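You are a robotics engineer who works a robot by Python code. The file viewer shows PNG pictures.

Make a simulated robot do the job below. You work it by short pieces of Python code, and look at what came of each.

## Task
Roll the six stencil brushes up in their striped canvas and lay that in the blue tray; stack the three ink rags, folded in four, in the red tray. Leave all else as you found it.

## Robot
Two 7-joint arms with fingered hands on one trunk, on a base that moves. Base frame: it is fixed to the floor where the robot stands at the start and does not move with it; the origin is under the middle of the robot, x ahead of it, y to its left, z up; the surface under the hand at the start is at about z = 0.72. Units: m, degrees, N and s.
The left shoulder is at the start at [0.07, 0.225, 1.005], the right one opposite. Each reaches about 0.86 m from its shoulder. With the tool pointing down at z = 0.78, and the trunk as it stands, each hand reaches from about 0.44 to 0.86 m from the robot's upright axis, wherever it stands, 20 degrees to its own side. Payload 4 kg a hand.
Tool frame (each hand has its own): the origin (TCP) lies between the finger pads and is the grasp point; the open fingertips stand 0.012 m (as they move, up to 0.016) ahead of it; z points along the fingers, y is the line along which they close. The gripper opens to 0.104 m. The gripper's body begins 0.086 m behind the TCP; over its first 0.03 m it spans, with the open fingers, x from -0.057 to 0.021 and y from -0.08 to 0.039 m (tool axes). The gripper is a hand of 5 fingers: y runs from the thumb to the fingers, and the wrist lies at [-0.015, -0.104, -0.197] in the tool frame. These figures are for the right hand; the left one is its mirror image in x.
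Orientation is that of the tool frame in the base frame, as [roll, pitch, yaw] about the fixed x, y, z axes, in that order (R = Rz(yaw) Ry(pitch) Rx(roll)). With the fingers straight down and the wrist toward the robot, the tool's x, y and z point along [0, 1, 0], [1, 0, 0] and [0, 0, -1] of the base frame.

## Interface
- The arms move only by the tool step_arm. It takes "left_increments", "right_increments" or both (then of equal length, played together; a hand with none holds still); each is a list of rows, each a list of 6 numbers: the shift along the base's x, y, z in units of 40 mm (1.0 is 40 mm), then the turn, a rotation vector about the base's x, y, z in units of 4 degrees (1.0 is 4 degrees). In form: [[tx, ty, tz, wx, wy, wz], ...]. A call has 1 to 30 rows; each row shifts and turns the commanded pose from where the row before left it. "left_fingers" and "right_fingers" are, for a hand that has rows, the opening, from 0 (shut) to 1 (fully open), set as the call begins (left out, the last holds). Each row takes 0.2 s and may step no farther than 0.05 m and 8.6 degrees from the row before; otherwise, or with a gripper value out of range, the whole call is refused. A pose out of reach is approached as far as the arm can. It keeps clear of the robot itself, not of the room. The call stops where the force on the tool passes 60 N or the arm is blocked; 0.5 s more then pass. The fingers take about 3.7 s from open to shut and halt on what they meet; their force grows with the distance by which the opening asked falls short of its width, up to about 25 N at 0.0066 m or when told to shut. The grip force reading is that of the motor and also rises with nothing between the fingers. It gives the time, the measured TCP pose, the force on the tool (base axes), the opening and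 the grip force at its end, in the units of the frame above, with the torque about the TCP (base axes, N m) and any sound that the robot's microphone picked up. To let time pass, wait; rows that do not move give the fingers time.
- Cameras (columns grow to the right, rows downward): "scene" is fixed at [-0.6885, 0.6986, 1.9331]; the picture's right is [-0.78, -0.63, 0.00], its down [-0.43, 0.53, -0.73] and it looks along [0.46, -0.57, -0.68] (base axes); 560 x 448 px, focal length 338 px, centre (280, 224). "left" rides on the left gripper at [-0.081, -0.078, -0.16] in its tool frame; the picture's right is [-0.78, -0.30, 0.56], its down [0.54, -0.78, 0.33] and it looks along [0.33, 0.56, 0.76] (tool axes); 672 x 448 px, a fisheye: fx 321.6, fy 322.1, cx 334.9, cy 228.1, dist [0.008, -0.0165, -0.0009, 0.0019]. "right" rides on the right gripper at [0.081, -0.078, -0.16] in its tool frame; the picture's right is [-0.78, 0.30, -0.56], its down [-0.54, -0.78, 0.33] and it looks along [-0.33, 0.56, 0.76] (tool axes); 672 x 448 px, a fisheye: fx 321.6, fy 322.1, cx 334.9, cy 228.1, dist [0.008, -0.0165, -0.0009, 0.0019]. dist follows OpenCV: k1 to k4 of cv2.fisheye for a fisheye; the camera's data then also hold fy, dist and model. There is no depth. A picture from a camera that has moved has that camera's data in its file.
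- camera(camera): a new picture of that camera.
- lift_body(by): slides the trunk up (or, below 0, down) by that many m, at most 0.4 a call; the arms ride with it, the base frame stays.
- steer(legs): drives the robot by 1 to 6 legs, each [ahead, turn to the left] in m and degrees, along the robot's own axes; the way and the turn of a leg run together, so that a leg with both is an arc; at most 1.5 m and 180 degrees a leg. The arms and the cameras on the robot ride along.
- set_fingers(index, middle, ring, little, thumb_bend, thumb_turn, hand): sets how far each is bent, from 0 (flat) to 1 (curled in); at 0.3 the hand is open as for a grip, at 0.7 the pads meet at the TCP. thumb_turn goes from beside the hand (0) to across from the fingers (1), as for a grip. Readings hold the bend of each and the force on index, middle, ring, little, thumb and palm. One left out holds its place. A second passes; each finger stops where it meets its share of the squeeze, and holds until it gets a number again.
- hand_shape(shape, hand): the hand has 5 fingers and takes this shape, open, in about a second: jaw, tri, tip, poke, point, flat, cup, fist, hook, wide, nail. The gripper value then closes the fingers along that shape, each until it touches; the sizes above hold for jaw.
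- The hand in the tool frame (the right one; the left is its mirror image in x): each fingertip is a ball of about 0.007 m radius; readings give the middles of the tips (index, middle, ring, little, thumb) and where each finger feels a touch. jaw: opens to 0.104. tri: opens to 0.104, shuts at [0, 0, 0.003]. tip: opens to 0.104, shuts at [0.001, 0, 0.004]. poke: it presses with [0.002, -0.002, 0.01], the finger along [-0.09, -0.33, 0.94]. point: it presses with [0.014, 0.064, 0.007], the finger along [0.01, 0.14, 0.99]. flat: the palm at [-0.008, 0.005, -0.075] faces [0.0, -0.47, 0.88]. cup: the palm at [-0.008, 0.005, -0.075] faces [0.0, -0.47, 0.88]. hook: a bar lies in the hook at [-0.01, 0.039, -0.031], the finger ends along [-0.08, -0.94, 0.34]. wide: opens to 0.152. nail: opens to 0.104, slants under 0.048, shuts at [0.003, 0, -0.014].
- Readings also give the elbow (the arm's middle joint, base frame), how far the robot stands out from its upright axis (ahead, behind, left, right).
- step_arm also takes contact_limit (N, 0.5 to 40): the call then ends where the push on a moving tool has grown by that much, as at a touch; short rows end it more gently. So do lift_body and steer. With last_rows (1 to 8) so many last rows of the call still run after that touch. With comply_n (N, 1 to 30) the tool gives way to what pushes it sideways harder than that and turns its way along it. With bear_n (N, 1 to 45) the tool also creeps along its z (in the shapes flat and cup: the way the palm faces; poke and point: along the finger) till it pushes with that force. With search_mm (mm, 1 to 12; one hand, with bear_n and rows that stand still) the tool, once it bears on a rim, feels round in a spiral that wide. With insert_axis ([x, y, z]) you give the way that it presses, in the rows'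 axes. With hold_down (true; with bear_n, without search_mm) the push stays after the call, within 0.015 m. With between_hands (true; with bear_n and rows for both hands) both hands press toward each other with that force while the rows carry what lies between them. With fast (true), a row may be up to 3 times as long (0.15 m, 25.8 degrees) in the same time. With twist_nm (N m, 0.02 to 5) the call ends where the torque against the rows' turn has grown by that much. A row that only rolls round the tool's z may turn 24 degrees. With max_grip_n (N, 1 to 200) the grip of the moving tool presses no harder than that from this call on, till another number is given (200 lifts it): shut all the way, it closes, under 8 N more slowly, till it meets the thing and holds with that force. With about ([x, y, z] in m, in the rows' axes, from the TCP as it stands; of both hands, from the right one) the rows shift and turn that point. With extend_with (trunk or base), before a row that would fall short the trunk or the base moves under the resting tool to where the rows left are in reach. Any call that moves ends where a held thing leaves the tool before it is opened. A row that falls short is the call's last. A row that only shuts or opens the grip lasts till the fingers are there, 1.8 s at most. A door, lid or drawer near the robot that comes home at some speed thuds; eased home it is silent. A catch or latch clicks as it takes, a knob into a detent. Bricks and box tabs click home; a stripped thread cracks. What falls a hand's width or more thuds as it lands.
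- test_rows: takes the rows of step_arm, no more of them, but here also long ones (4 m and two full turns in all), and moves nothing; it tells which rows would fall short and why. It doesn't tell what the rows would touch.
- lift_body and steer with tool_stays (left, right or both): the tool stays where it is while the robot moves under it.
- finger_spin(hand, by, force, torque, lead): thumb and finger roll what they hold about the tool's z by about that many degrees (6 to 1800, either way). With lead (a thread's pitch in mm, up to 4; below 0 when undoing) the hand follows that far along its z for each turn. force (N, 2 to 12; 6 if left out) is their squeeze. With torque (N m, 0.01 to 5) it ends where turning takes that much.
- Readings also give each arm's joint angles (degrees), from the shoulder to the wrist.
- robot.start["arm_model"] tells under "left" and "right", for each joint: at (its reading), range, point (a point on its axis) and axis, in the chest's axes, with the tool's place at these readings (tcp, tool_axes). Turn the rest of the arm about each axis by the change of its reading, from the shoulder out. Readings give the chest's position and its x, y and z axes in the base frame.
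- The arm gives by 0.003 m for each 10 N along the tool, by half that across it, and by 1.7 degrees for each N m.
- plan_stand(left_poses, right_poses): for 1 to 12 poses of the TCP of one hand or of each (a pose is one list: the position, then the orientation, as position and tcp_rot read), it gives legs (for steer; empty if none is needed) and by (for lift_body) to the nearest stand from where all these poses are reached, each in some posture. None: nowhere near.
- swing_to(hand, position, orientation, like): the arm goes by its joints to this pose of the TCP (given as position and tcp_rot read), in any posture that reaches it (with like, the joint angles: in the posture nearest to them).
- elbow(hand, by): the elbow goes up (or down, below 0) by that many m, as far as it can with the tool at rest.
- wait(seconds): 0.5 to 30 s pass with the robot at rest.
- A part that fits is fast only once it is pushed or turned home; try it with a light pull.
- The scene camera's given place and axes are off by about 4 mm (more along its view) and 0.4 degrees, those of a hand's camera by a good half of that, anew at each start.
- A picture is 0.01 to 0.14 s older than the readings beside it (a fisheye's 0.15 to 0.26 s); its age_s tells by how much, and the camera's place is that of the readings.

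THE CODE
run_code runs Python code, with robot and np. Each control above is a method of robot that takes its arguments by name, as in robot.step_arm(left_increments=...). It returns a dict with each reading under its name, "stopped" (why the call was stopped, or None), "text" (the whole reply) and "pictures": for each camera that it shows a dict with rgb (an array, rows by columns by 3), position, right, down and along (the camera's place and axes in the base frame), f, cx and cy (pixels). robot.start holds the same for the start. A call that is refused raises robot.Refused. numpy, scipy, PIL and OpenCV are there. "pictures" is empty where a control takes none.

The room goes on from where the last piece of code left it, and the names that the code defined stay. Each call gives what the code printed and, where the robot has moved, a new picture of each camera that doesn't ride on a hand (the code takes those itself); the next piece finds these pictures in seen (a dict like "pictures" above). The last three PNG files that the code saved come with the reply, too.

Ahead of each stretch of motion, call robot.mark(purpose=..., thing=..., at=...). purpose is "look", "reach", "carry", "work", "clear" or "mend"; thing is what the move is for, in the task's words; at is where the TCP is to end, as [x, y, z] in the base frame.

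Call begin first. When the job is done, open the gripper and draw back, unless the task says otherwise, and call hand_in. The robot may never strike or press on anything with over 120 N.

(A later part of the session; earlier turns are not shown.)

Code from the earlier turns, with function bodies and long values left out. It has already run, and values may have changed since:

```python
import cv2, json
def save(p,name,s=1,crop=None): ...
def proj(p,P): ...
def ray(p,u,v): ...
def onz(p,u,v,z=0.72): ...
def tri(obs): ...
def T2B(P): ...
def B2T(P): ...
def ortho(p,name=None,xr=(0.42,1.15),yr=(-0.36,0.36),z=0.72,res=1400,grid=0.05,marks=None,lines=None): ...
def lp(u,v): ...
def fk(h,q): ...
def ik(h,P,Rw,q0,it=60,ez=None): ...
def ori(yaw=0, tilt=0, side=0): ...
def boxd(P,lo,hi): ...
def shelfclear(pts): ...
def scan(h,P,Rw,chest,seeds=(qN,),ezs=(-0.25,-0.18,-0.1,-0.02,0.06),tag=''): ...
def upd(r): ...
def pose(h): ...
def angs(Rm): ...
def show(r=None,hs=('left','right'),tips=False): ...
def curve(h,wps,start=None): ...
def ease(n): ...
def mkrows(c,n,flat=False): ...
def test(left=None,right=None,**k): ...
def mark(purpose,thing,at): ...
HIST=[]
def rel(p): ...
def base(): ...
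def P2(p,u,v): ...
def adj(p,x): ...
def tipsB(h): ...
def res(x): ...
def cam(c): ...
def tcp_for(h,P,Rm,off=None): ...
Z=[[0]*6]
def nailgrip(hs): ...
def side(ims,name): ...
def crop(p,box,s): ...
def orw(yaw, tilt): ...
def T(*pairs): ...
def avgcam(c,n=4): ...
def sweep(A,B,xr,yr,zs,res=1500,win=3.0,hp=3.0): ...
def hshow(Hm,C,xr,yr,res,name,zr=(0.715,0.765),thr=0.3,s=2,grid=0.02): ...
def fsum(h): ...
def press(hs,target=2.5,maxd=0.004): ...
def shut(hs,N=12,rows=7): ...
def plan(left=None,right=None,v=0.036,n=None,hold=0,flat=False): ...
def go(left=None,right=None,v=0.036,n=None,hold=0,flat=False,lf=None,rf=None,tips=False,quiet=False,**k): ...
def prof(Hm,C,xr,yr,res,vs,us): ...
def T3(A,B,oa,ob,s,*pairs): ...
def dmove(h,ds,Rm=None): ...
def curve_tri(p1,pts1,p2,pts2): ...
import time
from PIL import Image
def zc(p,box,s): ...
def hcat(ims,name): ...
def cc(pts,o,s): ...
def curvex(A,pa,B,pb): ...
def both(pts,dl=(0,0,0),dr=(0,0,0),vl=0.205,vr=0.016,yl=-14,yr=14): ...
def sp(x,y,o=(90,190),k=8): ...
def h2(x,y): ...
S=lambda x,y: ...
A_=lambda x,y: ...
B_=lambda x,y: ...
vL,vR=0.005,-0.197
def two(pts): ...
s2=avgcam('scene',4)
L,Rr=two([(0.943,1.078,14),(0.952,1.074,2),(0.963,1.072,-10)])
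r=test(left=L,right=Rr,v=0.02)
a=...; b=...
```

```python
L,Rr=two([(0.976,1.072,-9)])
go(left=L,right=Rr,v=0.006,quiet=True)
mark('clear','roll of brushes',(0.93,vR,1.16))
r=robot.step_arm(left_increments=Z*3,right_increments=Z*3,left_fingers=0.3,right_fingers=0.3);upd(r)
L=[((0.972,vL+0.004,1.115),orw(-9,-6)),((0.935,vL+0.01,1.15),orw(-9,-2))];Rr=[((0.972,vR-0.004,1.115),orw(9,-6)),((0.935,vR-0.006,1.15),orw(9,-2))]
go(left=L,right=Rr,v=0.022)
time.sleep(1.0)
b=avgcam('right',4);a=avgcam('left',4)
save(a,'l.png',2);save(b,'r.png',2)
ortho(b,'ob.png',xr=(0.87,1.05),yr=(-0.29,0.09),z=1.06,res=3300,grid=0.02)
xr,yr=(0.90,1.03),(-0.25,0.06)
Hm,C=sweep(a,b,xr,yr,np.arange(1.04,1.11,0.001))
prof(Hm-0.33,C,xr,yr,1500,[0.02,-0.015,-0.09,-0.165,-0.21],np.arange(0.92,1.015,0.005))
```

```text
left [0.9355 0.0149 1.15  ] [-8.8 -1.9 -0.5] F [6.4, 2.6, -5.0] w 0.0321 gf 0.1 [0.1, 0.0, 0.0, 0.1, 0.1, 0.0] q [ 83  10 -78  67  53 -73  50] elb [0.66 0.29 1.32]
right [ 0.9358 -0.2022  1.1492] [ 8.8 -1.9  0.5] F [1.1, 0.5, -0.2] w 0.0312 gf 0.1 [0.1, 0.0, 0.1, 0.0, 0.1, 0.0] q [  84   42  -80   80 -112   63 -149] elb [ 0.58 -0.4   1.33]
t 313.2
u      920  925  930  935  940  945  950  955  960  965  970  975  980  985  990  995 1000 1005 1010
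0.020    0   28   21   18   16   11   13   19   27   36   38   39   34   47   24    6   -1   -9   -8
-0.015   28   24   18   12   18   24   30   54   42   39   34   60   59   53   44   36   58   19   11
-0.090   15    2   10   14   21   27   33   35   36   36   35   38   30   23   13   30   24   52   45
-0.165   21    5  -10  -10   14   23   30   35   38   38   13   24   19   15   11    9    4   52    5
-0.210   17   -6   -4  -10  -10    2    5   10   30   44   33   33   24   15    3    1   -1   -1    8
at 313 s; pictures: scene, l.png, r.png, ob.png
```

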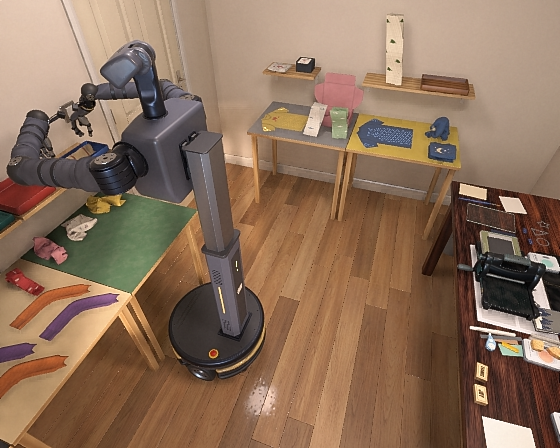

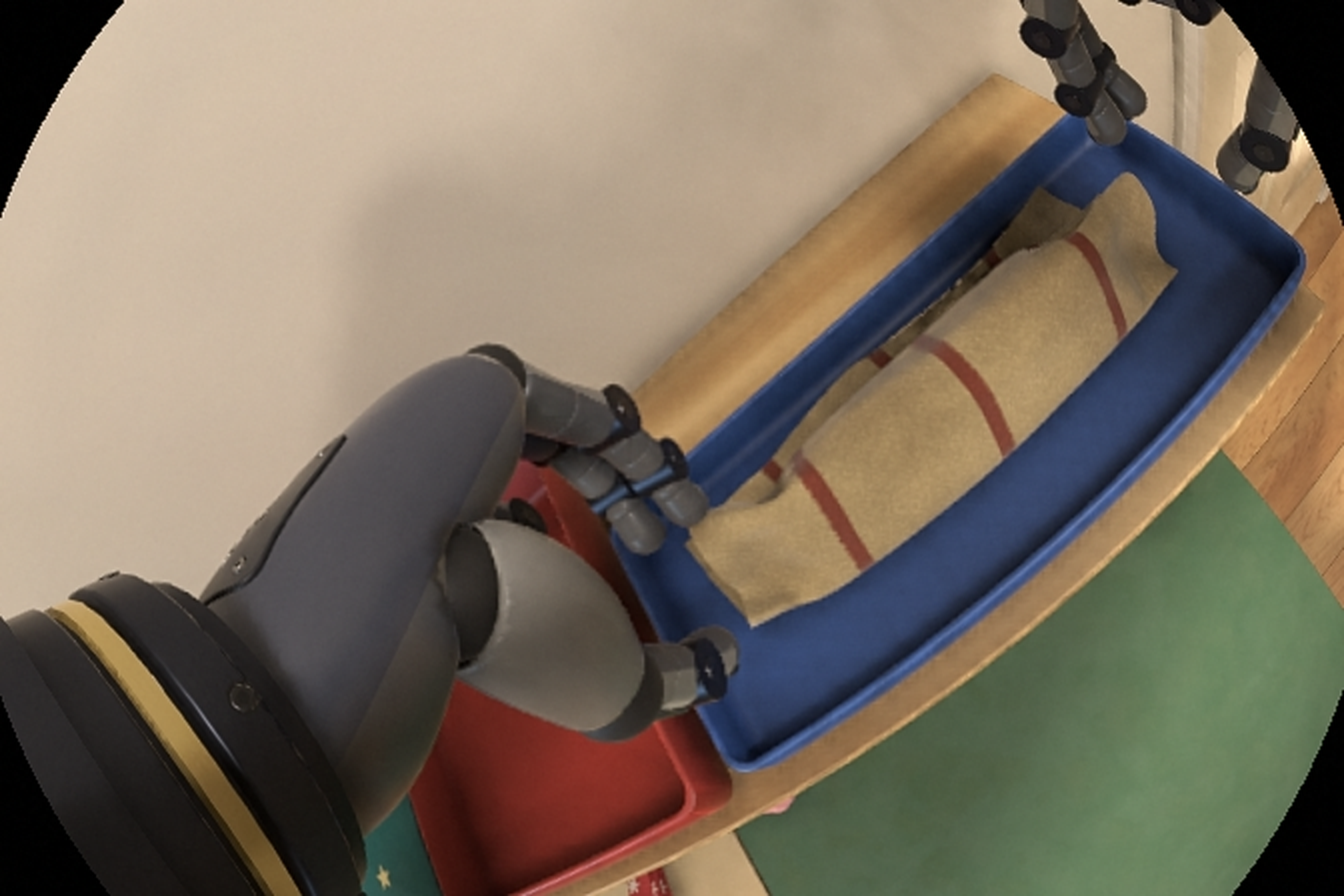

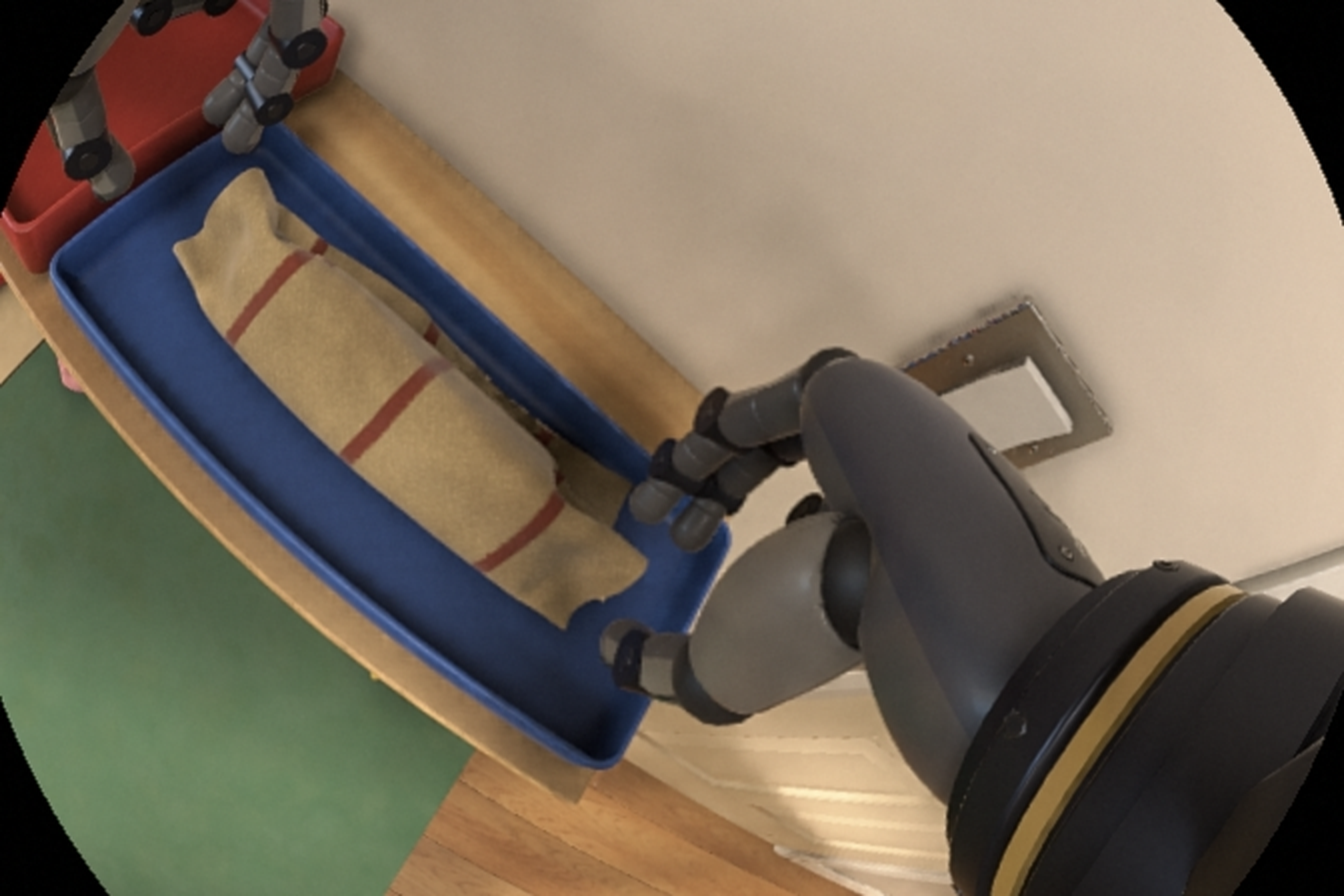

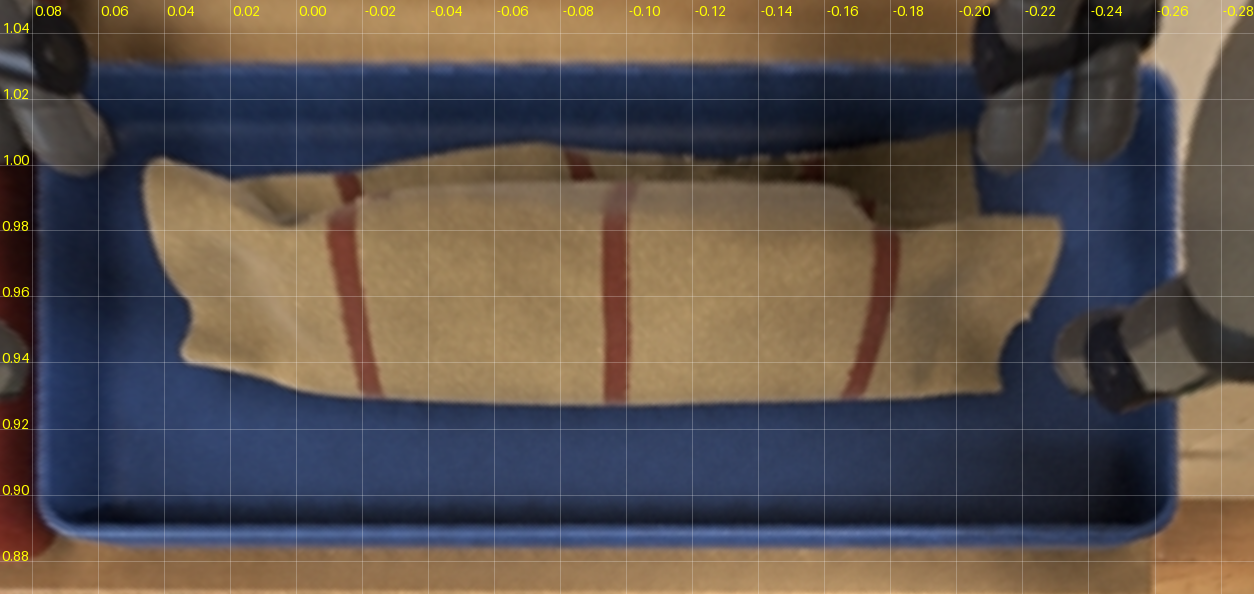

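```python
def rect(p,C,half=0.14,W=640):
    # virtual pinhole view from the camera's place, centred on table point C, 'up' = away from the robot
    c=p['position'];d=T2B(C)-c;D=np.linalg.norm(d);d/=D
    r=np.cross(d,[0,0,1.]);r/=np.linalg.norm(r);dn=np.cross(d,r)
    g=(np.arange(W)+.5)/W*2*half-half
    P=T2B(C)+g[None,:,None]*r+g[:,None,None]*dn
    uv=proj(p,P).astype(np.float32)
    im=cv2.remap(p['rgb'],uv[...,0],uv[...,1],cv2.INTER_CUBIC)
    def back(x,y): return tuple(proj(p,T2B(C)+((x+.5)/W*2*half-half)*r+((y+.5)/W*2*half-half)*dn))
    return Image.fromarray(im),back
for i,(c,p) in enumerate(HIST):
    if i>=105: print(i,c,np.round(B2T(p['position']),3),end=' | ')
```

```text
105 right [0.553 0.069 0.906] | 106 left [0.545 0.14  0.952] | 107 right [0.564 0.069 0.911] | 108 left [0.545 0.14  0.952] | 109 right [0.563 0.067 0.92 ] | 110 left [0.545 0.14  0.952] | 111 right [0.56  0.071 0.935] | 112 left [0.545 0.14  0.952] | 113 right [0.562 0.07  0.959] | 114 left [0.545 0.14  0.952] | 115 right [0.648 0.08  0.929] | 116 left [0.689 0.145 0.928] | 117 right [0.692 0.073 0.935] | 118 left [0.678 0.146 0.93 ] | 119 right [0.684 0.077 0.938] | 120 left [0.574 0.144 1.01 ] | 121 right [0.572 0.077 1.02 ] | 122 left [0.574 0.144 1.01 ] | 123 right [0.572 0.077 1.02 ] | 124 left [0.562 0.034 0.938] | 125 right [0.754 0.086 0.929] | 126 left [0.562 0.034 0.938] | 127 right [0.754 0.086 0.929] | 128 left [0.55  0.171 0.901] | 129 right [0.754 0.086 0.929] | 130 left [0.546 0.181 0.913] | 131 right [0.754 0.086 0.929] | 132 left [0.557 0.192 0.963] | 133 right [0.754 0.086 0.929] | 134 left [0.609 0.19  0.896] | 135 right [0.754 0.086 0.929] | 136 left [0.688 0.148 0.929] | 137 right [0.754 0.086 0.929] | 138 left [0.591 0.146 1.01 ] | 139 right [0.59  0.076 1.018] |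 140 left [0.578 0.146 1.023] | 141 right [0.574 0.075 1.041] | 142 left [0.506 0.209 0.927] | 143 right [0.493 0.077 0.921] | 144 left [0.506 0.209 0.927] | 145 right [0.493 0.077 0.921] | 146 scene [-0.403  0.894  1.933] | 147 right [0.545 0.18  0.906] | 148 left [0.507 0.21  0.927] | 149 right [0.544 0.18  0.908] | 150 left [0.506 0.21  0.927] | 151 right [0.544 0.178 0.963] | 152 left [0.501 0.269 1.003] | 153 left [0.501 0.269 1.003] | 154 right [0.544 0.178 0.963] | 155 left [0.535 0.144 0.95 ] | 156 right [0.531 0.076 0.959] | 157 right [0.531 0.08  0.943] | 158 left [0.536 0.143 0.935] | 159 right [0.543 0.081 1.042] | 160 left [0.547 0.144 1.035] | 161 scene [-0.403  0.894  1.933] | 162 right [ 0.725 -0.137  1.351] | 163 left [ 0.731 -0.07   1.343] | 164 right [ 0.842 -0.129  1.255] | 165 left [ 0.849 -0.062  1.248] | 166 scene [-0.403  0.894  1.933] | 167 right [ 0.811 -0.128  1.227] | 168 left [ 0.818 -0.062  1.22 ] | 169 right [ 0.9   -0.129  1.252] | 170 left [ 0.904 -0.063  1.242] | 171 right [ 0.849 -0.134  1.318] | 172 left [ 0.854 -0.053  1.311] |
at 313 s; pictures: none, as the robot has not moved
```

```python
H=lambda i:HIST[i][1]
for nm,C,ids in [('pink',(0.98,0.215,0.73),(116,117,161)),('white',(0.98,0.02,0.73),(136,137,161)),('yellow',(0.99,-0.19,0.73),(115,154,161))]:
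    hcat([rect(H(i),C,0.13,620)[0] for i in ids],nm+'.png')
```

```text
at 313 s; pictures: pink.png, white.png, yellow.png
```

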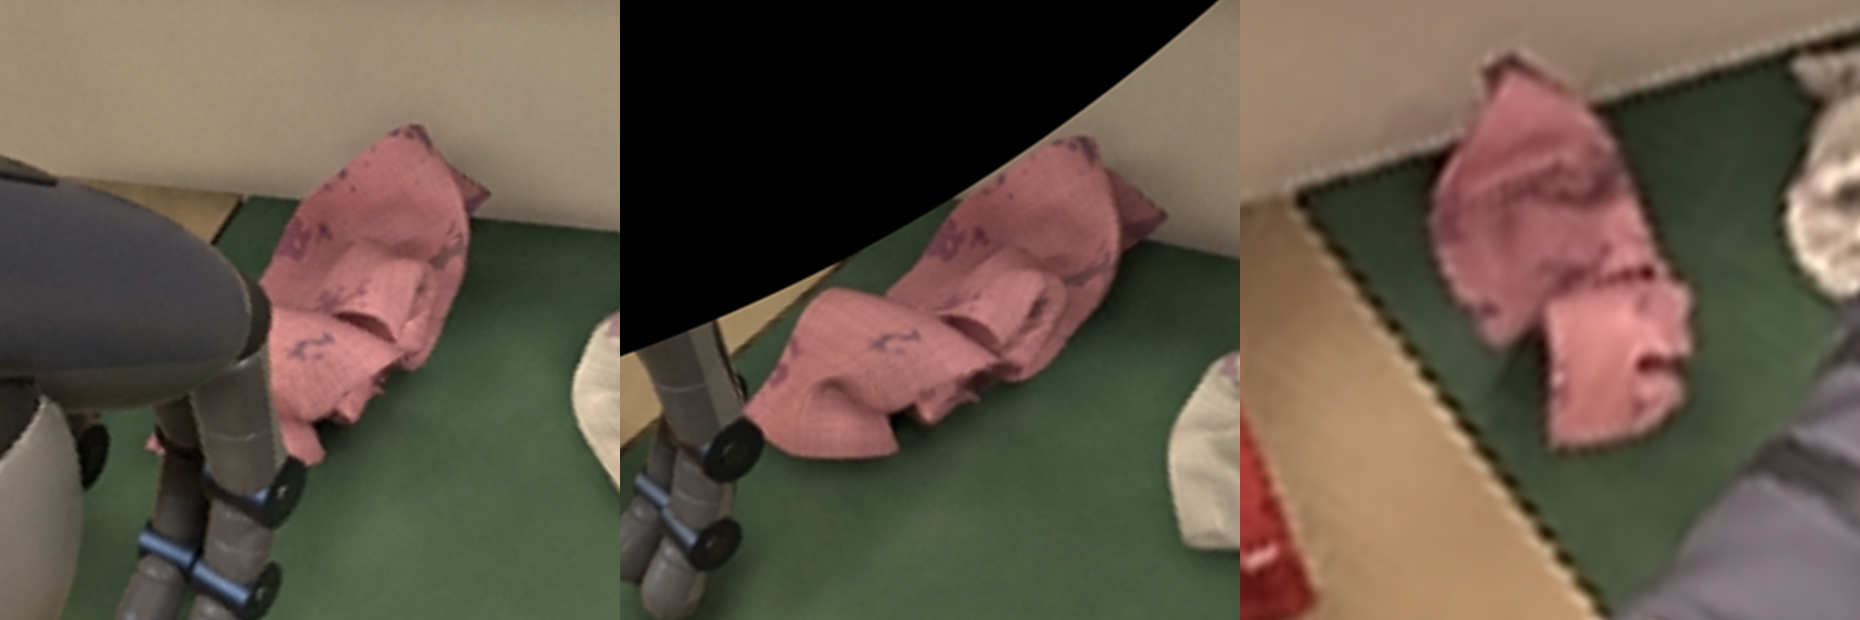

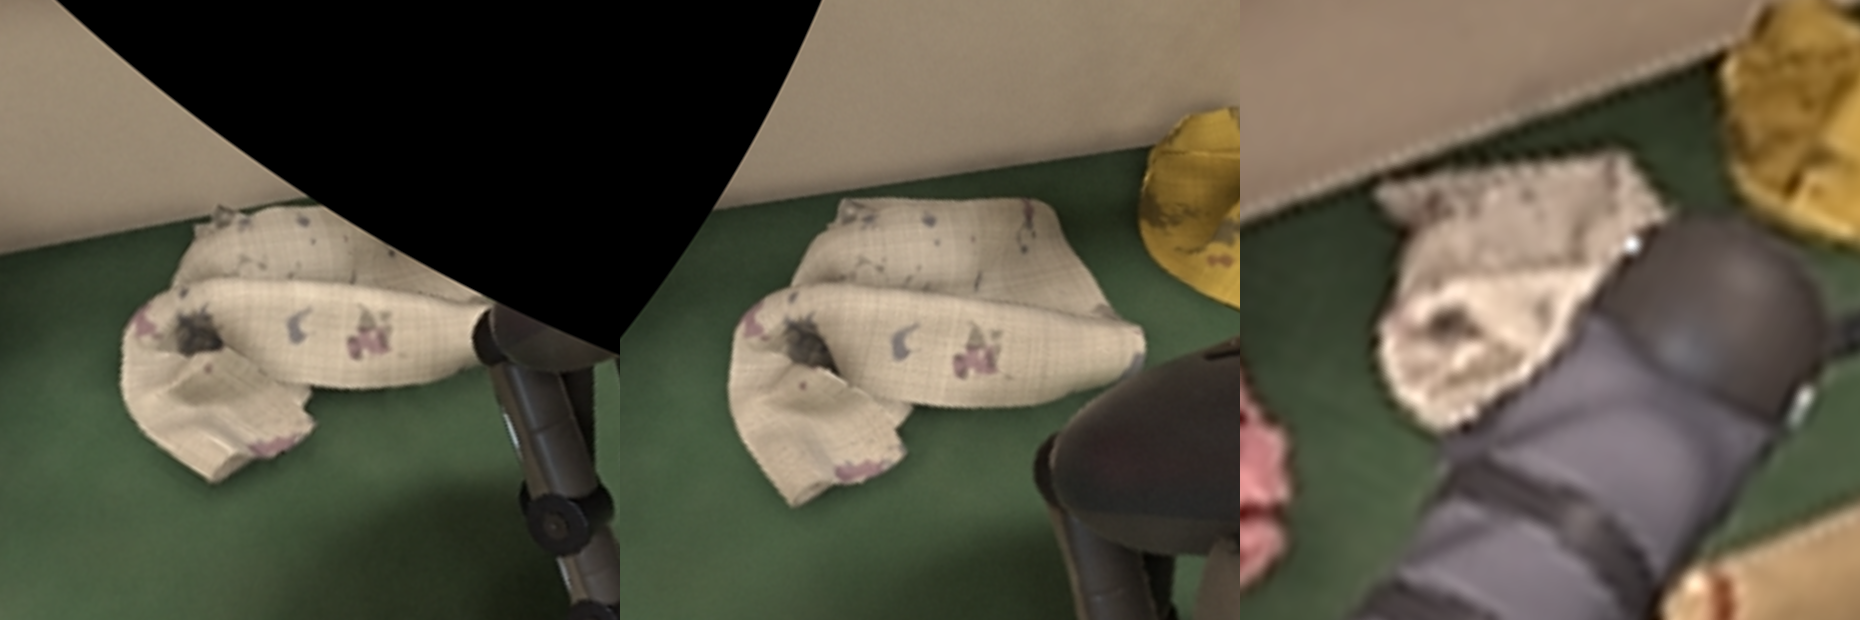

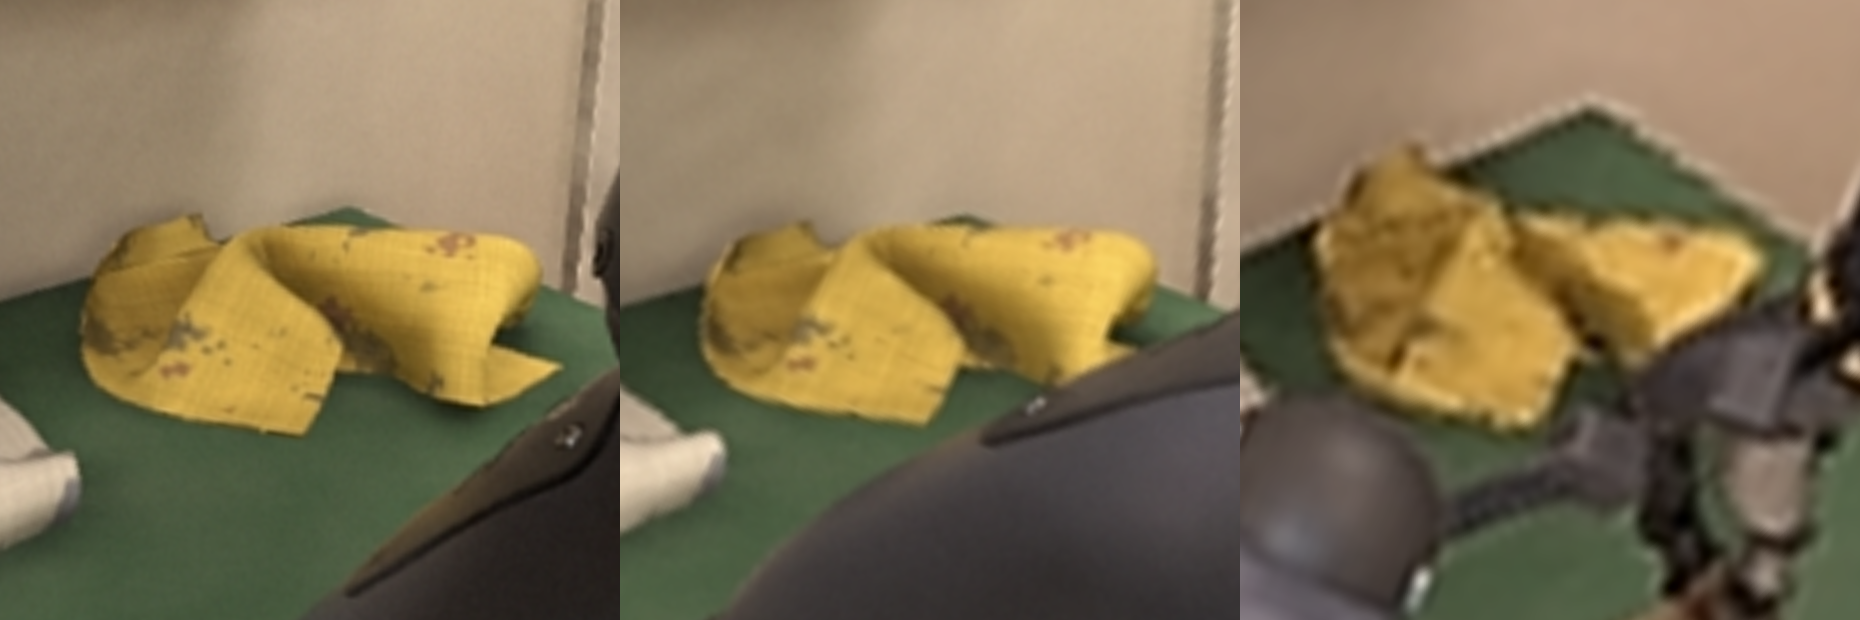

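```python
mark('clear','blue tray',(0.75,-0.24,1.14))
go(left=[((0.86,0.0,1.16),ori(-14,-2)),((0.75,-0.03,1.135),ori(-25,-2))],right=[((0.86,-0.215,1.16),ori(10,-2)),((0.75,-0.24,1.135),ori(14,-2))],v=0.04,quiet=True)
mark('reach','yellow ink rag',(0.895,-0.24,0.732))
r=robot.lift_body(by=-0.27);upd(r);base()
L=[((0.80,-0.05,0.815),ori(-32,-1.5)),((0.865,-0.075,0.79),ori(-38,-1.5))];Rr=[((0.80,-0.245,0.815),ori(16,-1.5)),((0.865,-0.25,0.79),ori(18,-1.5))]
r=test(left=L,right=Rr)
if 'every row is in reach' in r['text']:
    go(left=L,right=Rr,v=0.036,hold=1)
    time.sleep(0.4)
    b=avgcam('right',4);a=avgcam('left',4)
    save(a,'l.png',2);save(b,'r.png',2)
    hcat([rect(p,(0.98,-0.19,0.73),0.14,800)[0] for p in (a,b)],'yellow.png')
```

```text
base [0.256 0.032] -0.3 chest [0.257 0.035 1.086]
6 rows: every row is in reach
left [ 0.8653 -0.0748  0.7891] [-37.9  -1.8   0.1] F [0.9, 2.3, -3.1] w 0.0321 gf 0.1 [0.0, 0.0, 0.0, 0.0, 0.1, 0.0] q [ 75   6 -85  71  57 -58  33] elb [0.65 0.27 1.  ]
right [ 0.8652 -0.2497  0.7893] [17.8 -1.5  0.1] F [0.4, -0.6, -0.5] w 0.0311 gf 0.0 [0.0, 0.1, 0.0, 0.0, 0.2, 0.0] q [  74   57  -85   92 -112   49 -156] elb [ 0.51 -0.46  1.03]
t 320.3
at 320 s; pictures: scene, l.png, r.png, yellow.png
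```

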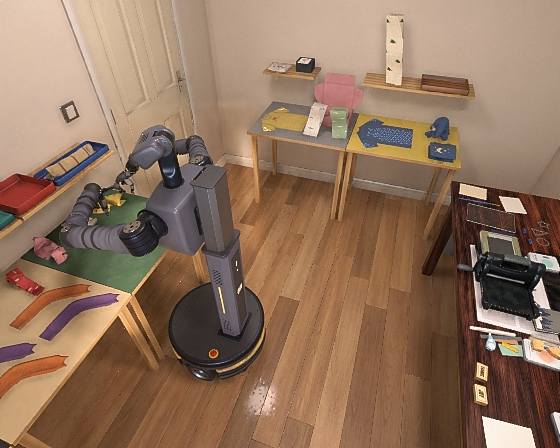

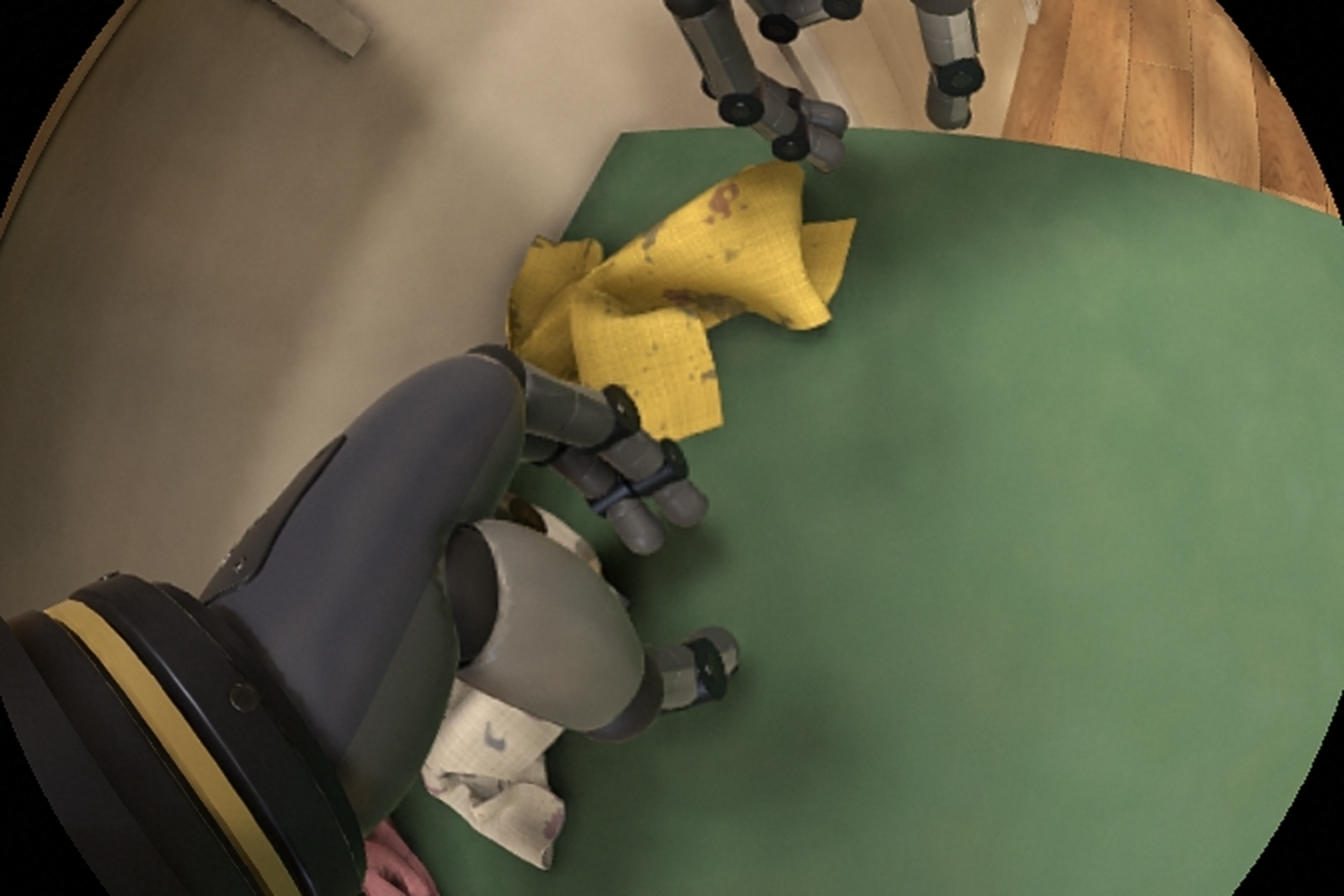

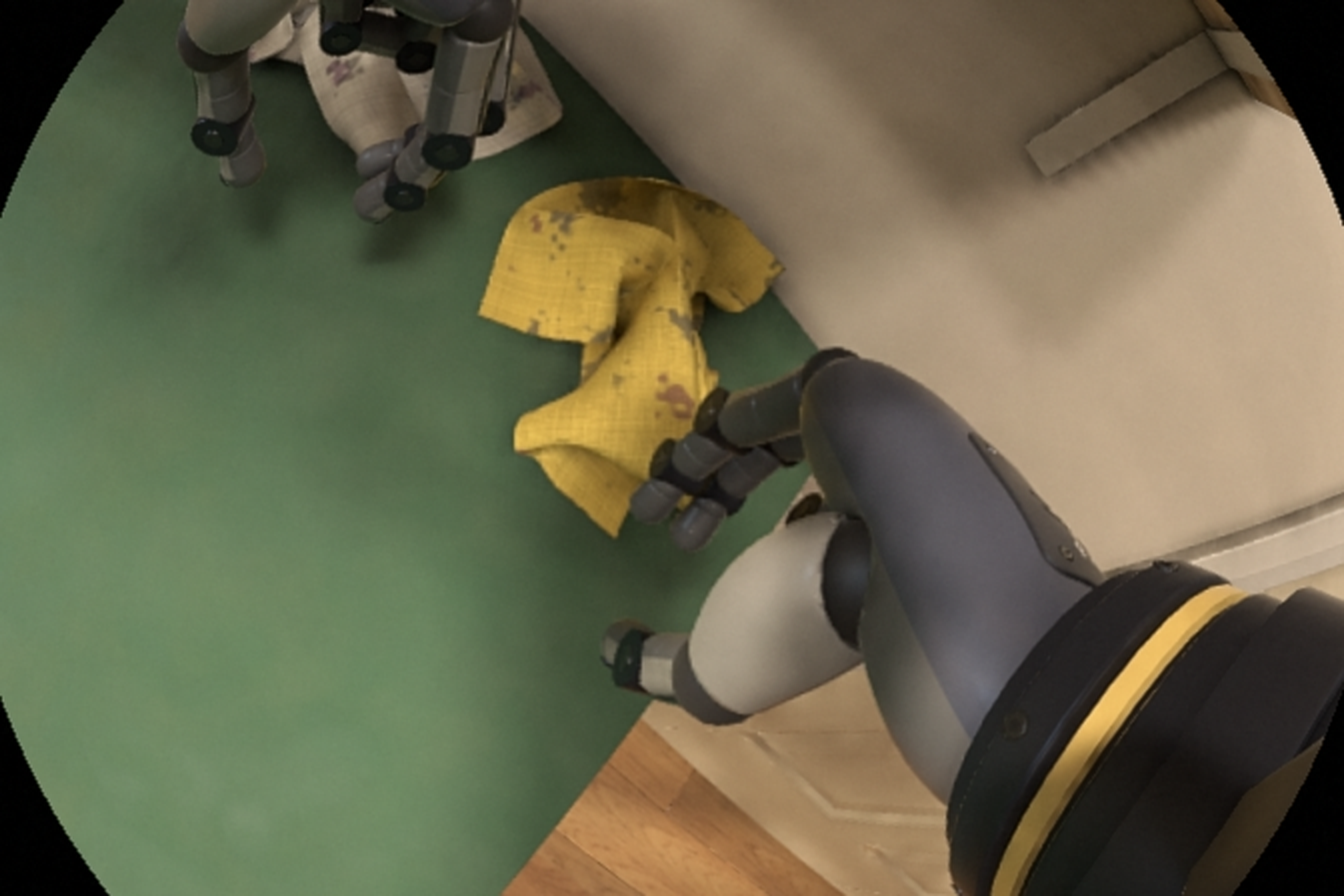

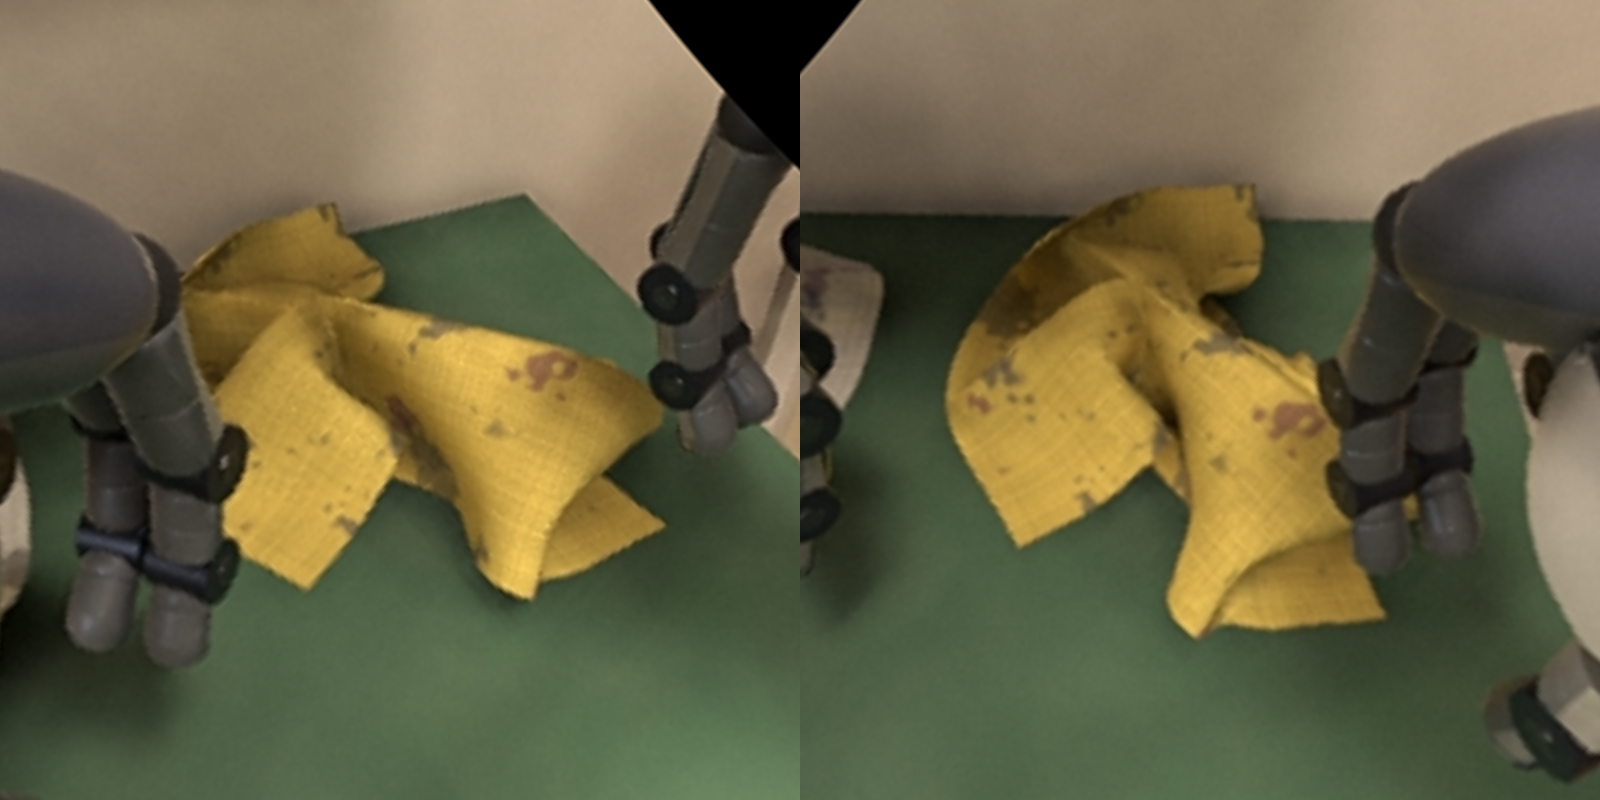

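```python
def views(C,half=0.14,W=800,name='v.png',ps=None):
    global VW
    ps=ps or (a,b);rs=[rect(p,C,half,W) for p in ps];VW=[(p,r[1],i*W) for i,(p,r) in enumerate(zip(ps,rs))]
    hcat([r[0] for r in rs],name)
def TV(*pairs):
    out={}
    for k,*xy in pairs:
        obs=[(VW[i][0],*VW[i][1](xy[2*i]-VW[i][2],xy[2*i+1])) for i in range(len(xy)//2)]
        X,e=tri(obs);out[k]=B2T(X);print(k,np.round(B2T(X),4),e[0])
    return out
views((0.98,-0.19,0.73))
P=TV(('C1',309,589,1020,547),('C2',665,525,1386,618),('C3',333,203,1254,184),('tip',530,600,1201,636),('C1 fold',398,455,1158,455),('C3 fold',383,278,1260,270),('spot',547,370,1290,420))
ortho(b,'ob.png',xr=(0.85,1.12),yr=(-0.32,-0.04),z=0.725,res=3400,grid=0.02)
xr,yr=(0.86,1.11),(-0.30,-0.06)
Hm,C=sweep(a,b,xr,yr,np.arange(0.715,0.785,0.001));hshow(Hm,C,xr,yr,1500,'h.png',zr=(0.715,0.775))
```

```text
C1 [ 0.9213 -0.1356  0.7238] [-0.3 -0.1]
C2 [ 0.9001 -0.2466  0.7231] [0.1 0. ]
C3 [ 1.1035 -0.211   0.7367] [-0.2 -0.1]
tip [ 0.891  -0.1926  0.7258] [-0.4 -0.1]
C1 fold [ 0.9512 -0.1772  0.7344] [0.2 0.1]
C3 fold [ 1.0506 -0.2128  0.7306] [-0.6 -0.2]
spot [ 0.9324 -0.2163  0.7727] [-0.4 -0.1]
at 320 s; pictures: v.png, ob.png, h.png
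```

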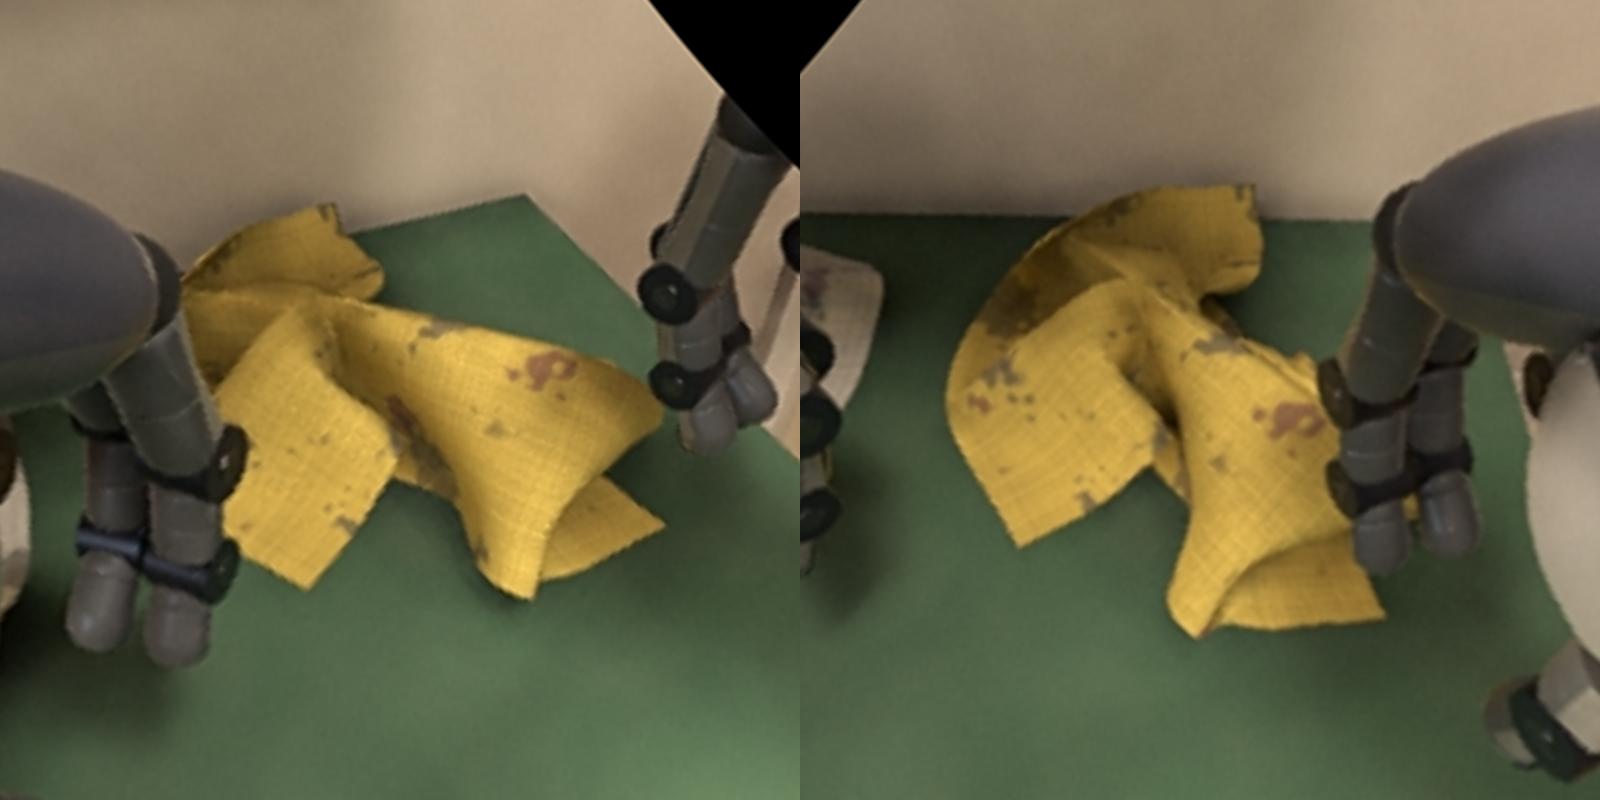

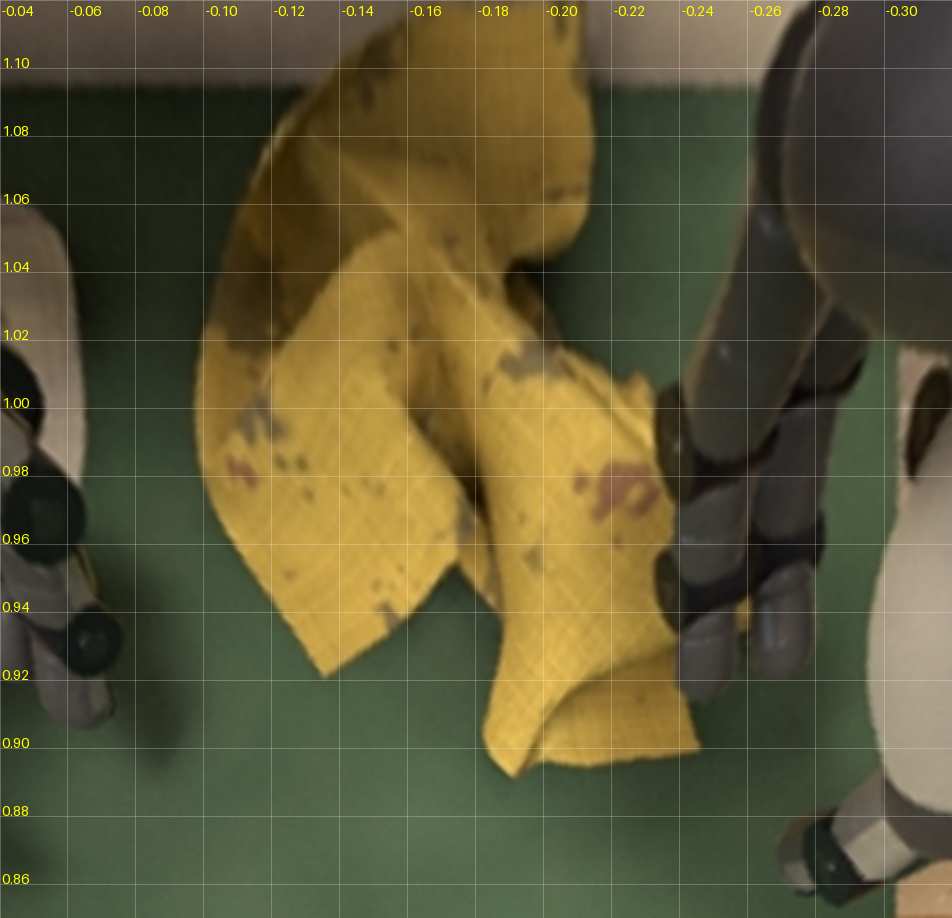

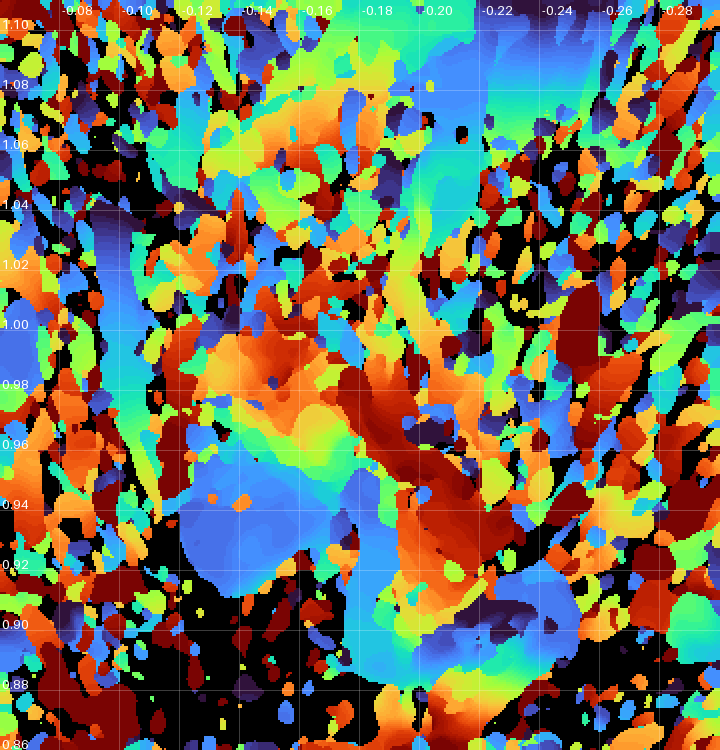

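```python
def dirv(yaw): return np.array([np.cos(np.radians(yaw)),np.sin(np.radians(yaw)),0.])
C1=P['C1'];yw=-4
T=C1+0.026*dirv(-10);T[2]=0.726
Rp=ori(yw,-1.5)
Rr=[((0.895,-0.19,0.795),ori(6,-1.5)),((T[0]-0.004,T[1],0.765),Rp),((T[0],T[1],0.742),Rp)]
L=[((0.83,0.0,0.81),ori(-36,-1.5)),((0.80,0.07,0.82),ori(-32,-1.5))]
r=test(left=L,right=Rr);print(T)
r=test(left=L,right=Rr+[(T,Rp)])
```

```text
6 rows: every row is in reach
[ 0.94686355 -0.14009309  0.726     ]
7 rows: every row is in reach
at 320 s; pictures: scene
```

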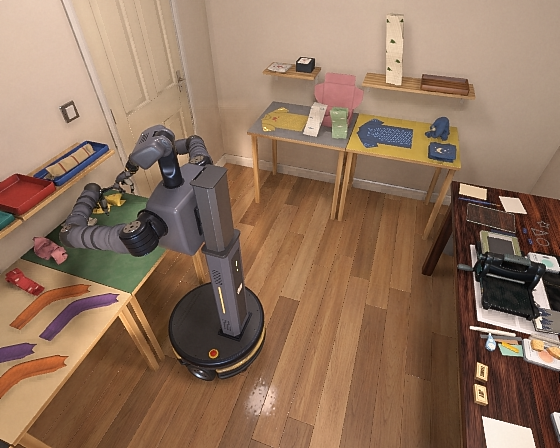

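```python
T=np.array([0.9445,-0.138,0.726])
mark('reach','yellow ink rag',T)
Rr=[((0.895,-0.19,0.795),ori(6,-1.5)),((T[0]-0.004,T[1],0.762),Rp),((T[0],T[1],0.741),Rp)]
go(left=L,right=Rr,rf=0.18,v=0.03,quiet=True)
go(right=[(T,Rp)],n=3,hold=1,tips=True)
shut(('right',),12,6)
mark('carry','yellow ink rag',(0.78,-0.16,0.95))
go(right=[((0.938,-0.138,0.750),Rp),((0.905,-0.138,0.775),ori(2,-1.5))],v=0.018,tips=True)
time.sleep(0.3)
b=avgcam('right',3);a=avgcam('left',3)
views((0.95,-0.16,0.74),0.16)
```

```text
right [ 0.946  -0.1381  0.7321] [-4.  -0.8  0.2] F [1.8, -1.4, 8.5] w 0.0198 gf 0.0 [0.0, 0.0, 0.0, 0.0, 0.0, 0.0] q [  72   29  -88   71 -134   56 -121] elb [ 0.61 -0.34  1.  ]
   tips [[0.0083, 0.0158, 0.0044], [-0.0091, 0.0162, 0.0028], [-0.0249, -0.0078, -0.0549], [-0.0373, -0.0079, -0.0622], [-0.0001, -0.0172, 0.0031]] [0.64, 0.63, 0.95, 0.96, 0.62, 1.0]
t 323.5
right [ 0.9457 -0.1374  0.7325] [-3.9 -1.   0.1] F [-0.3, 0.5, 7.0] w 0.0 gf 11.9 [0.1, 0.0, 0.0, 0.0, 0.0, 0.0] q [  72   29  -88   71 -133   56 -121] elb [ 0.61 -0.34  1.  ]
   tips [[0.0089, 0.0001, 0.0031], [-0.0098, 0.0003, 0.0044], [-0.0253, -0.0073, -0.058], [-0.0366, -0.0081, -0.0641], [-0.0014, -0.0031, 0.0039]] [0.71, 0.72, 0.96, 0.98, 0.7, 1.0]
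t 325.2
right [ 0.905  -0.1385  0.7751] [ 1.6 -1.  -0.1] F [1.3, -0.6, -0.4] w 0.0 gf 12.4 [0.0, 0.0, 0.0, 0.1, 0.0, 0.0] q [  75   37  -87   87 -132   61 -122] elb [ 0.59 -0.38  1.02]
   tips [[0.0079, 0.0022, 0.0033], [-0.0094, -0.0004, 0.0016], [-0.0253, -0.0073, -0.058], [-0.0366, -0.0081, -0.0641], [-0.0006, -0.0022, 0.0022]] [0.7, 0.72, 0.97, 0.98, 0.7, 1.0]
t 326.9
at 330 s; pictures: scene, v.png
```

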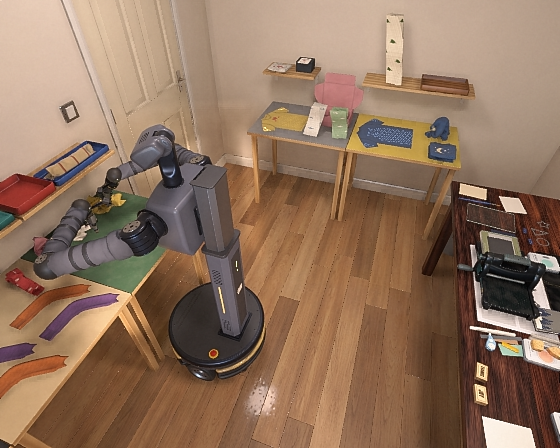

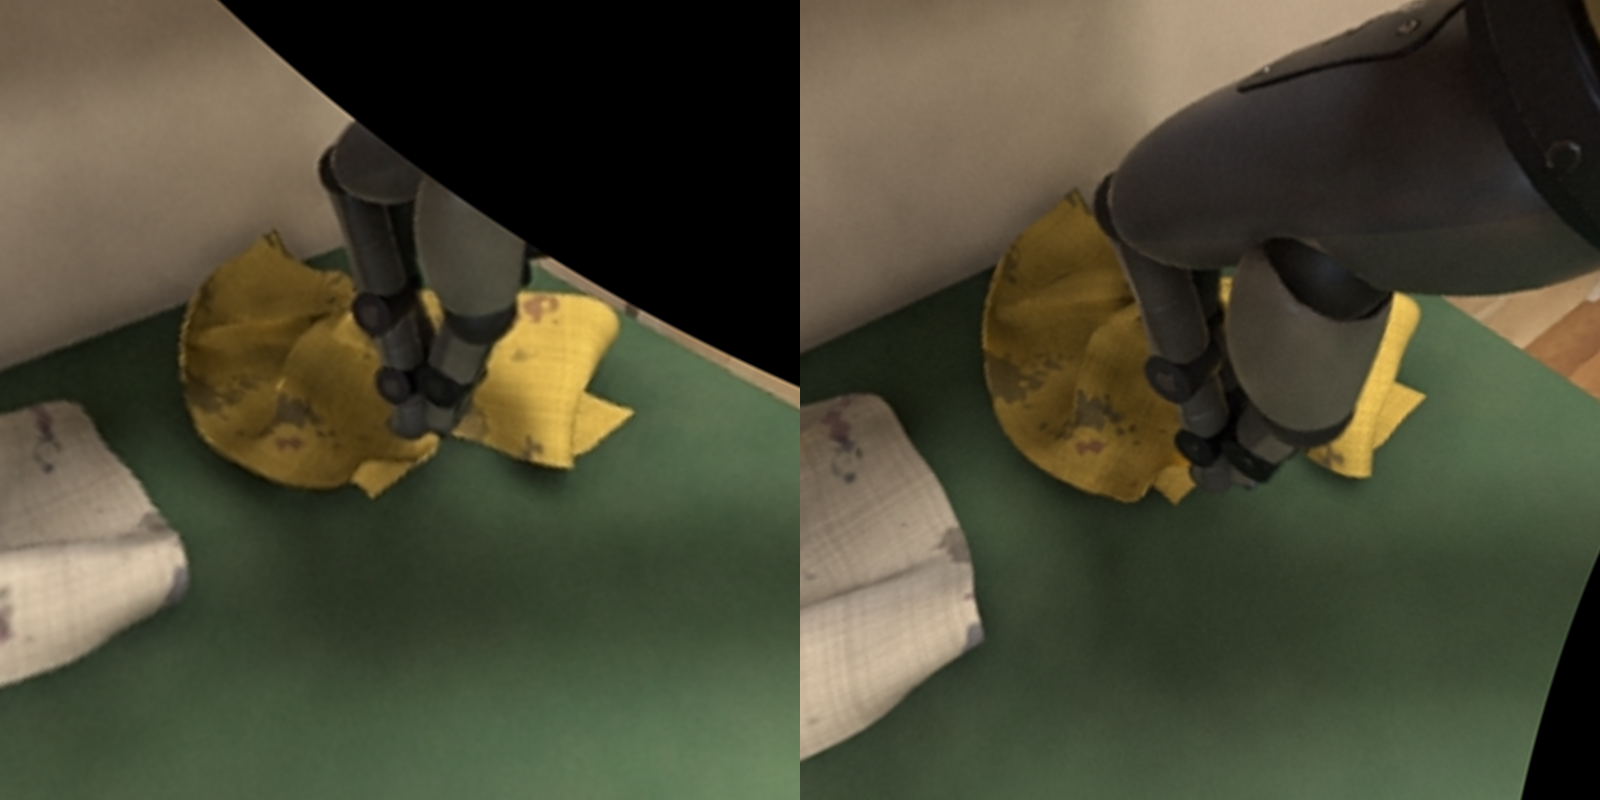

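```python
b=avgcam('right',6);a=avgcam('left',6)
views((0.945,-0.135,0.725),0.06)
print(B2T(a['position']),B2T(b['position']))
```

```text
[0.69621396 0.04052067 0.97972755] [ 0.8248753  -0.05873383  0.94153905]
at 336 s; pictures: v.png
```

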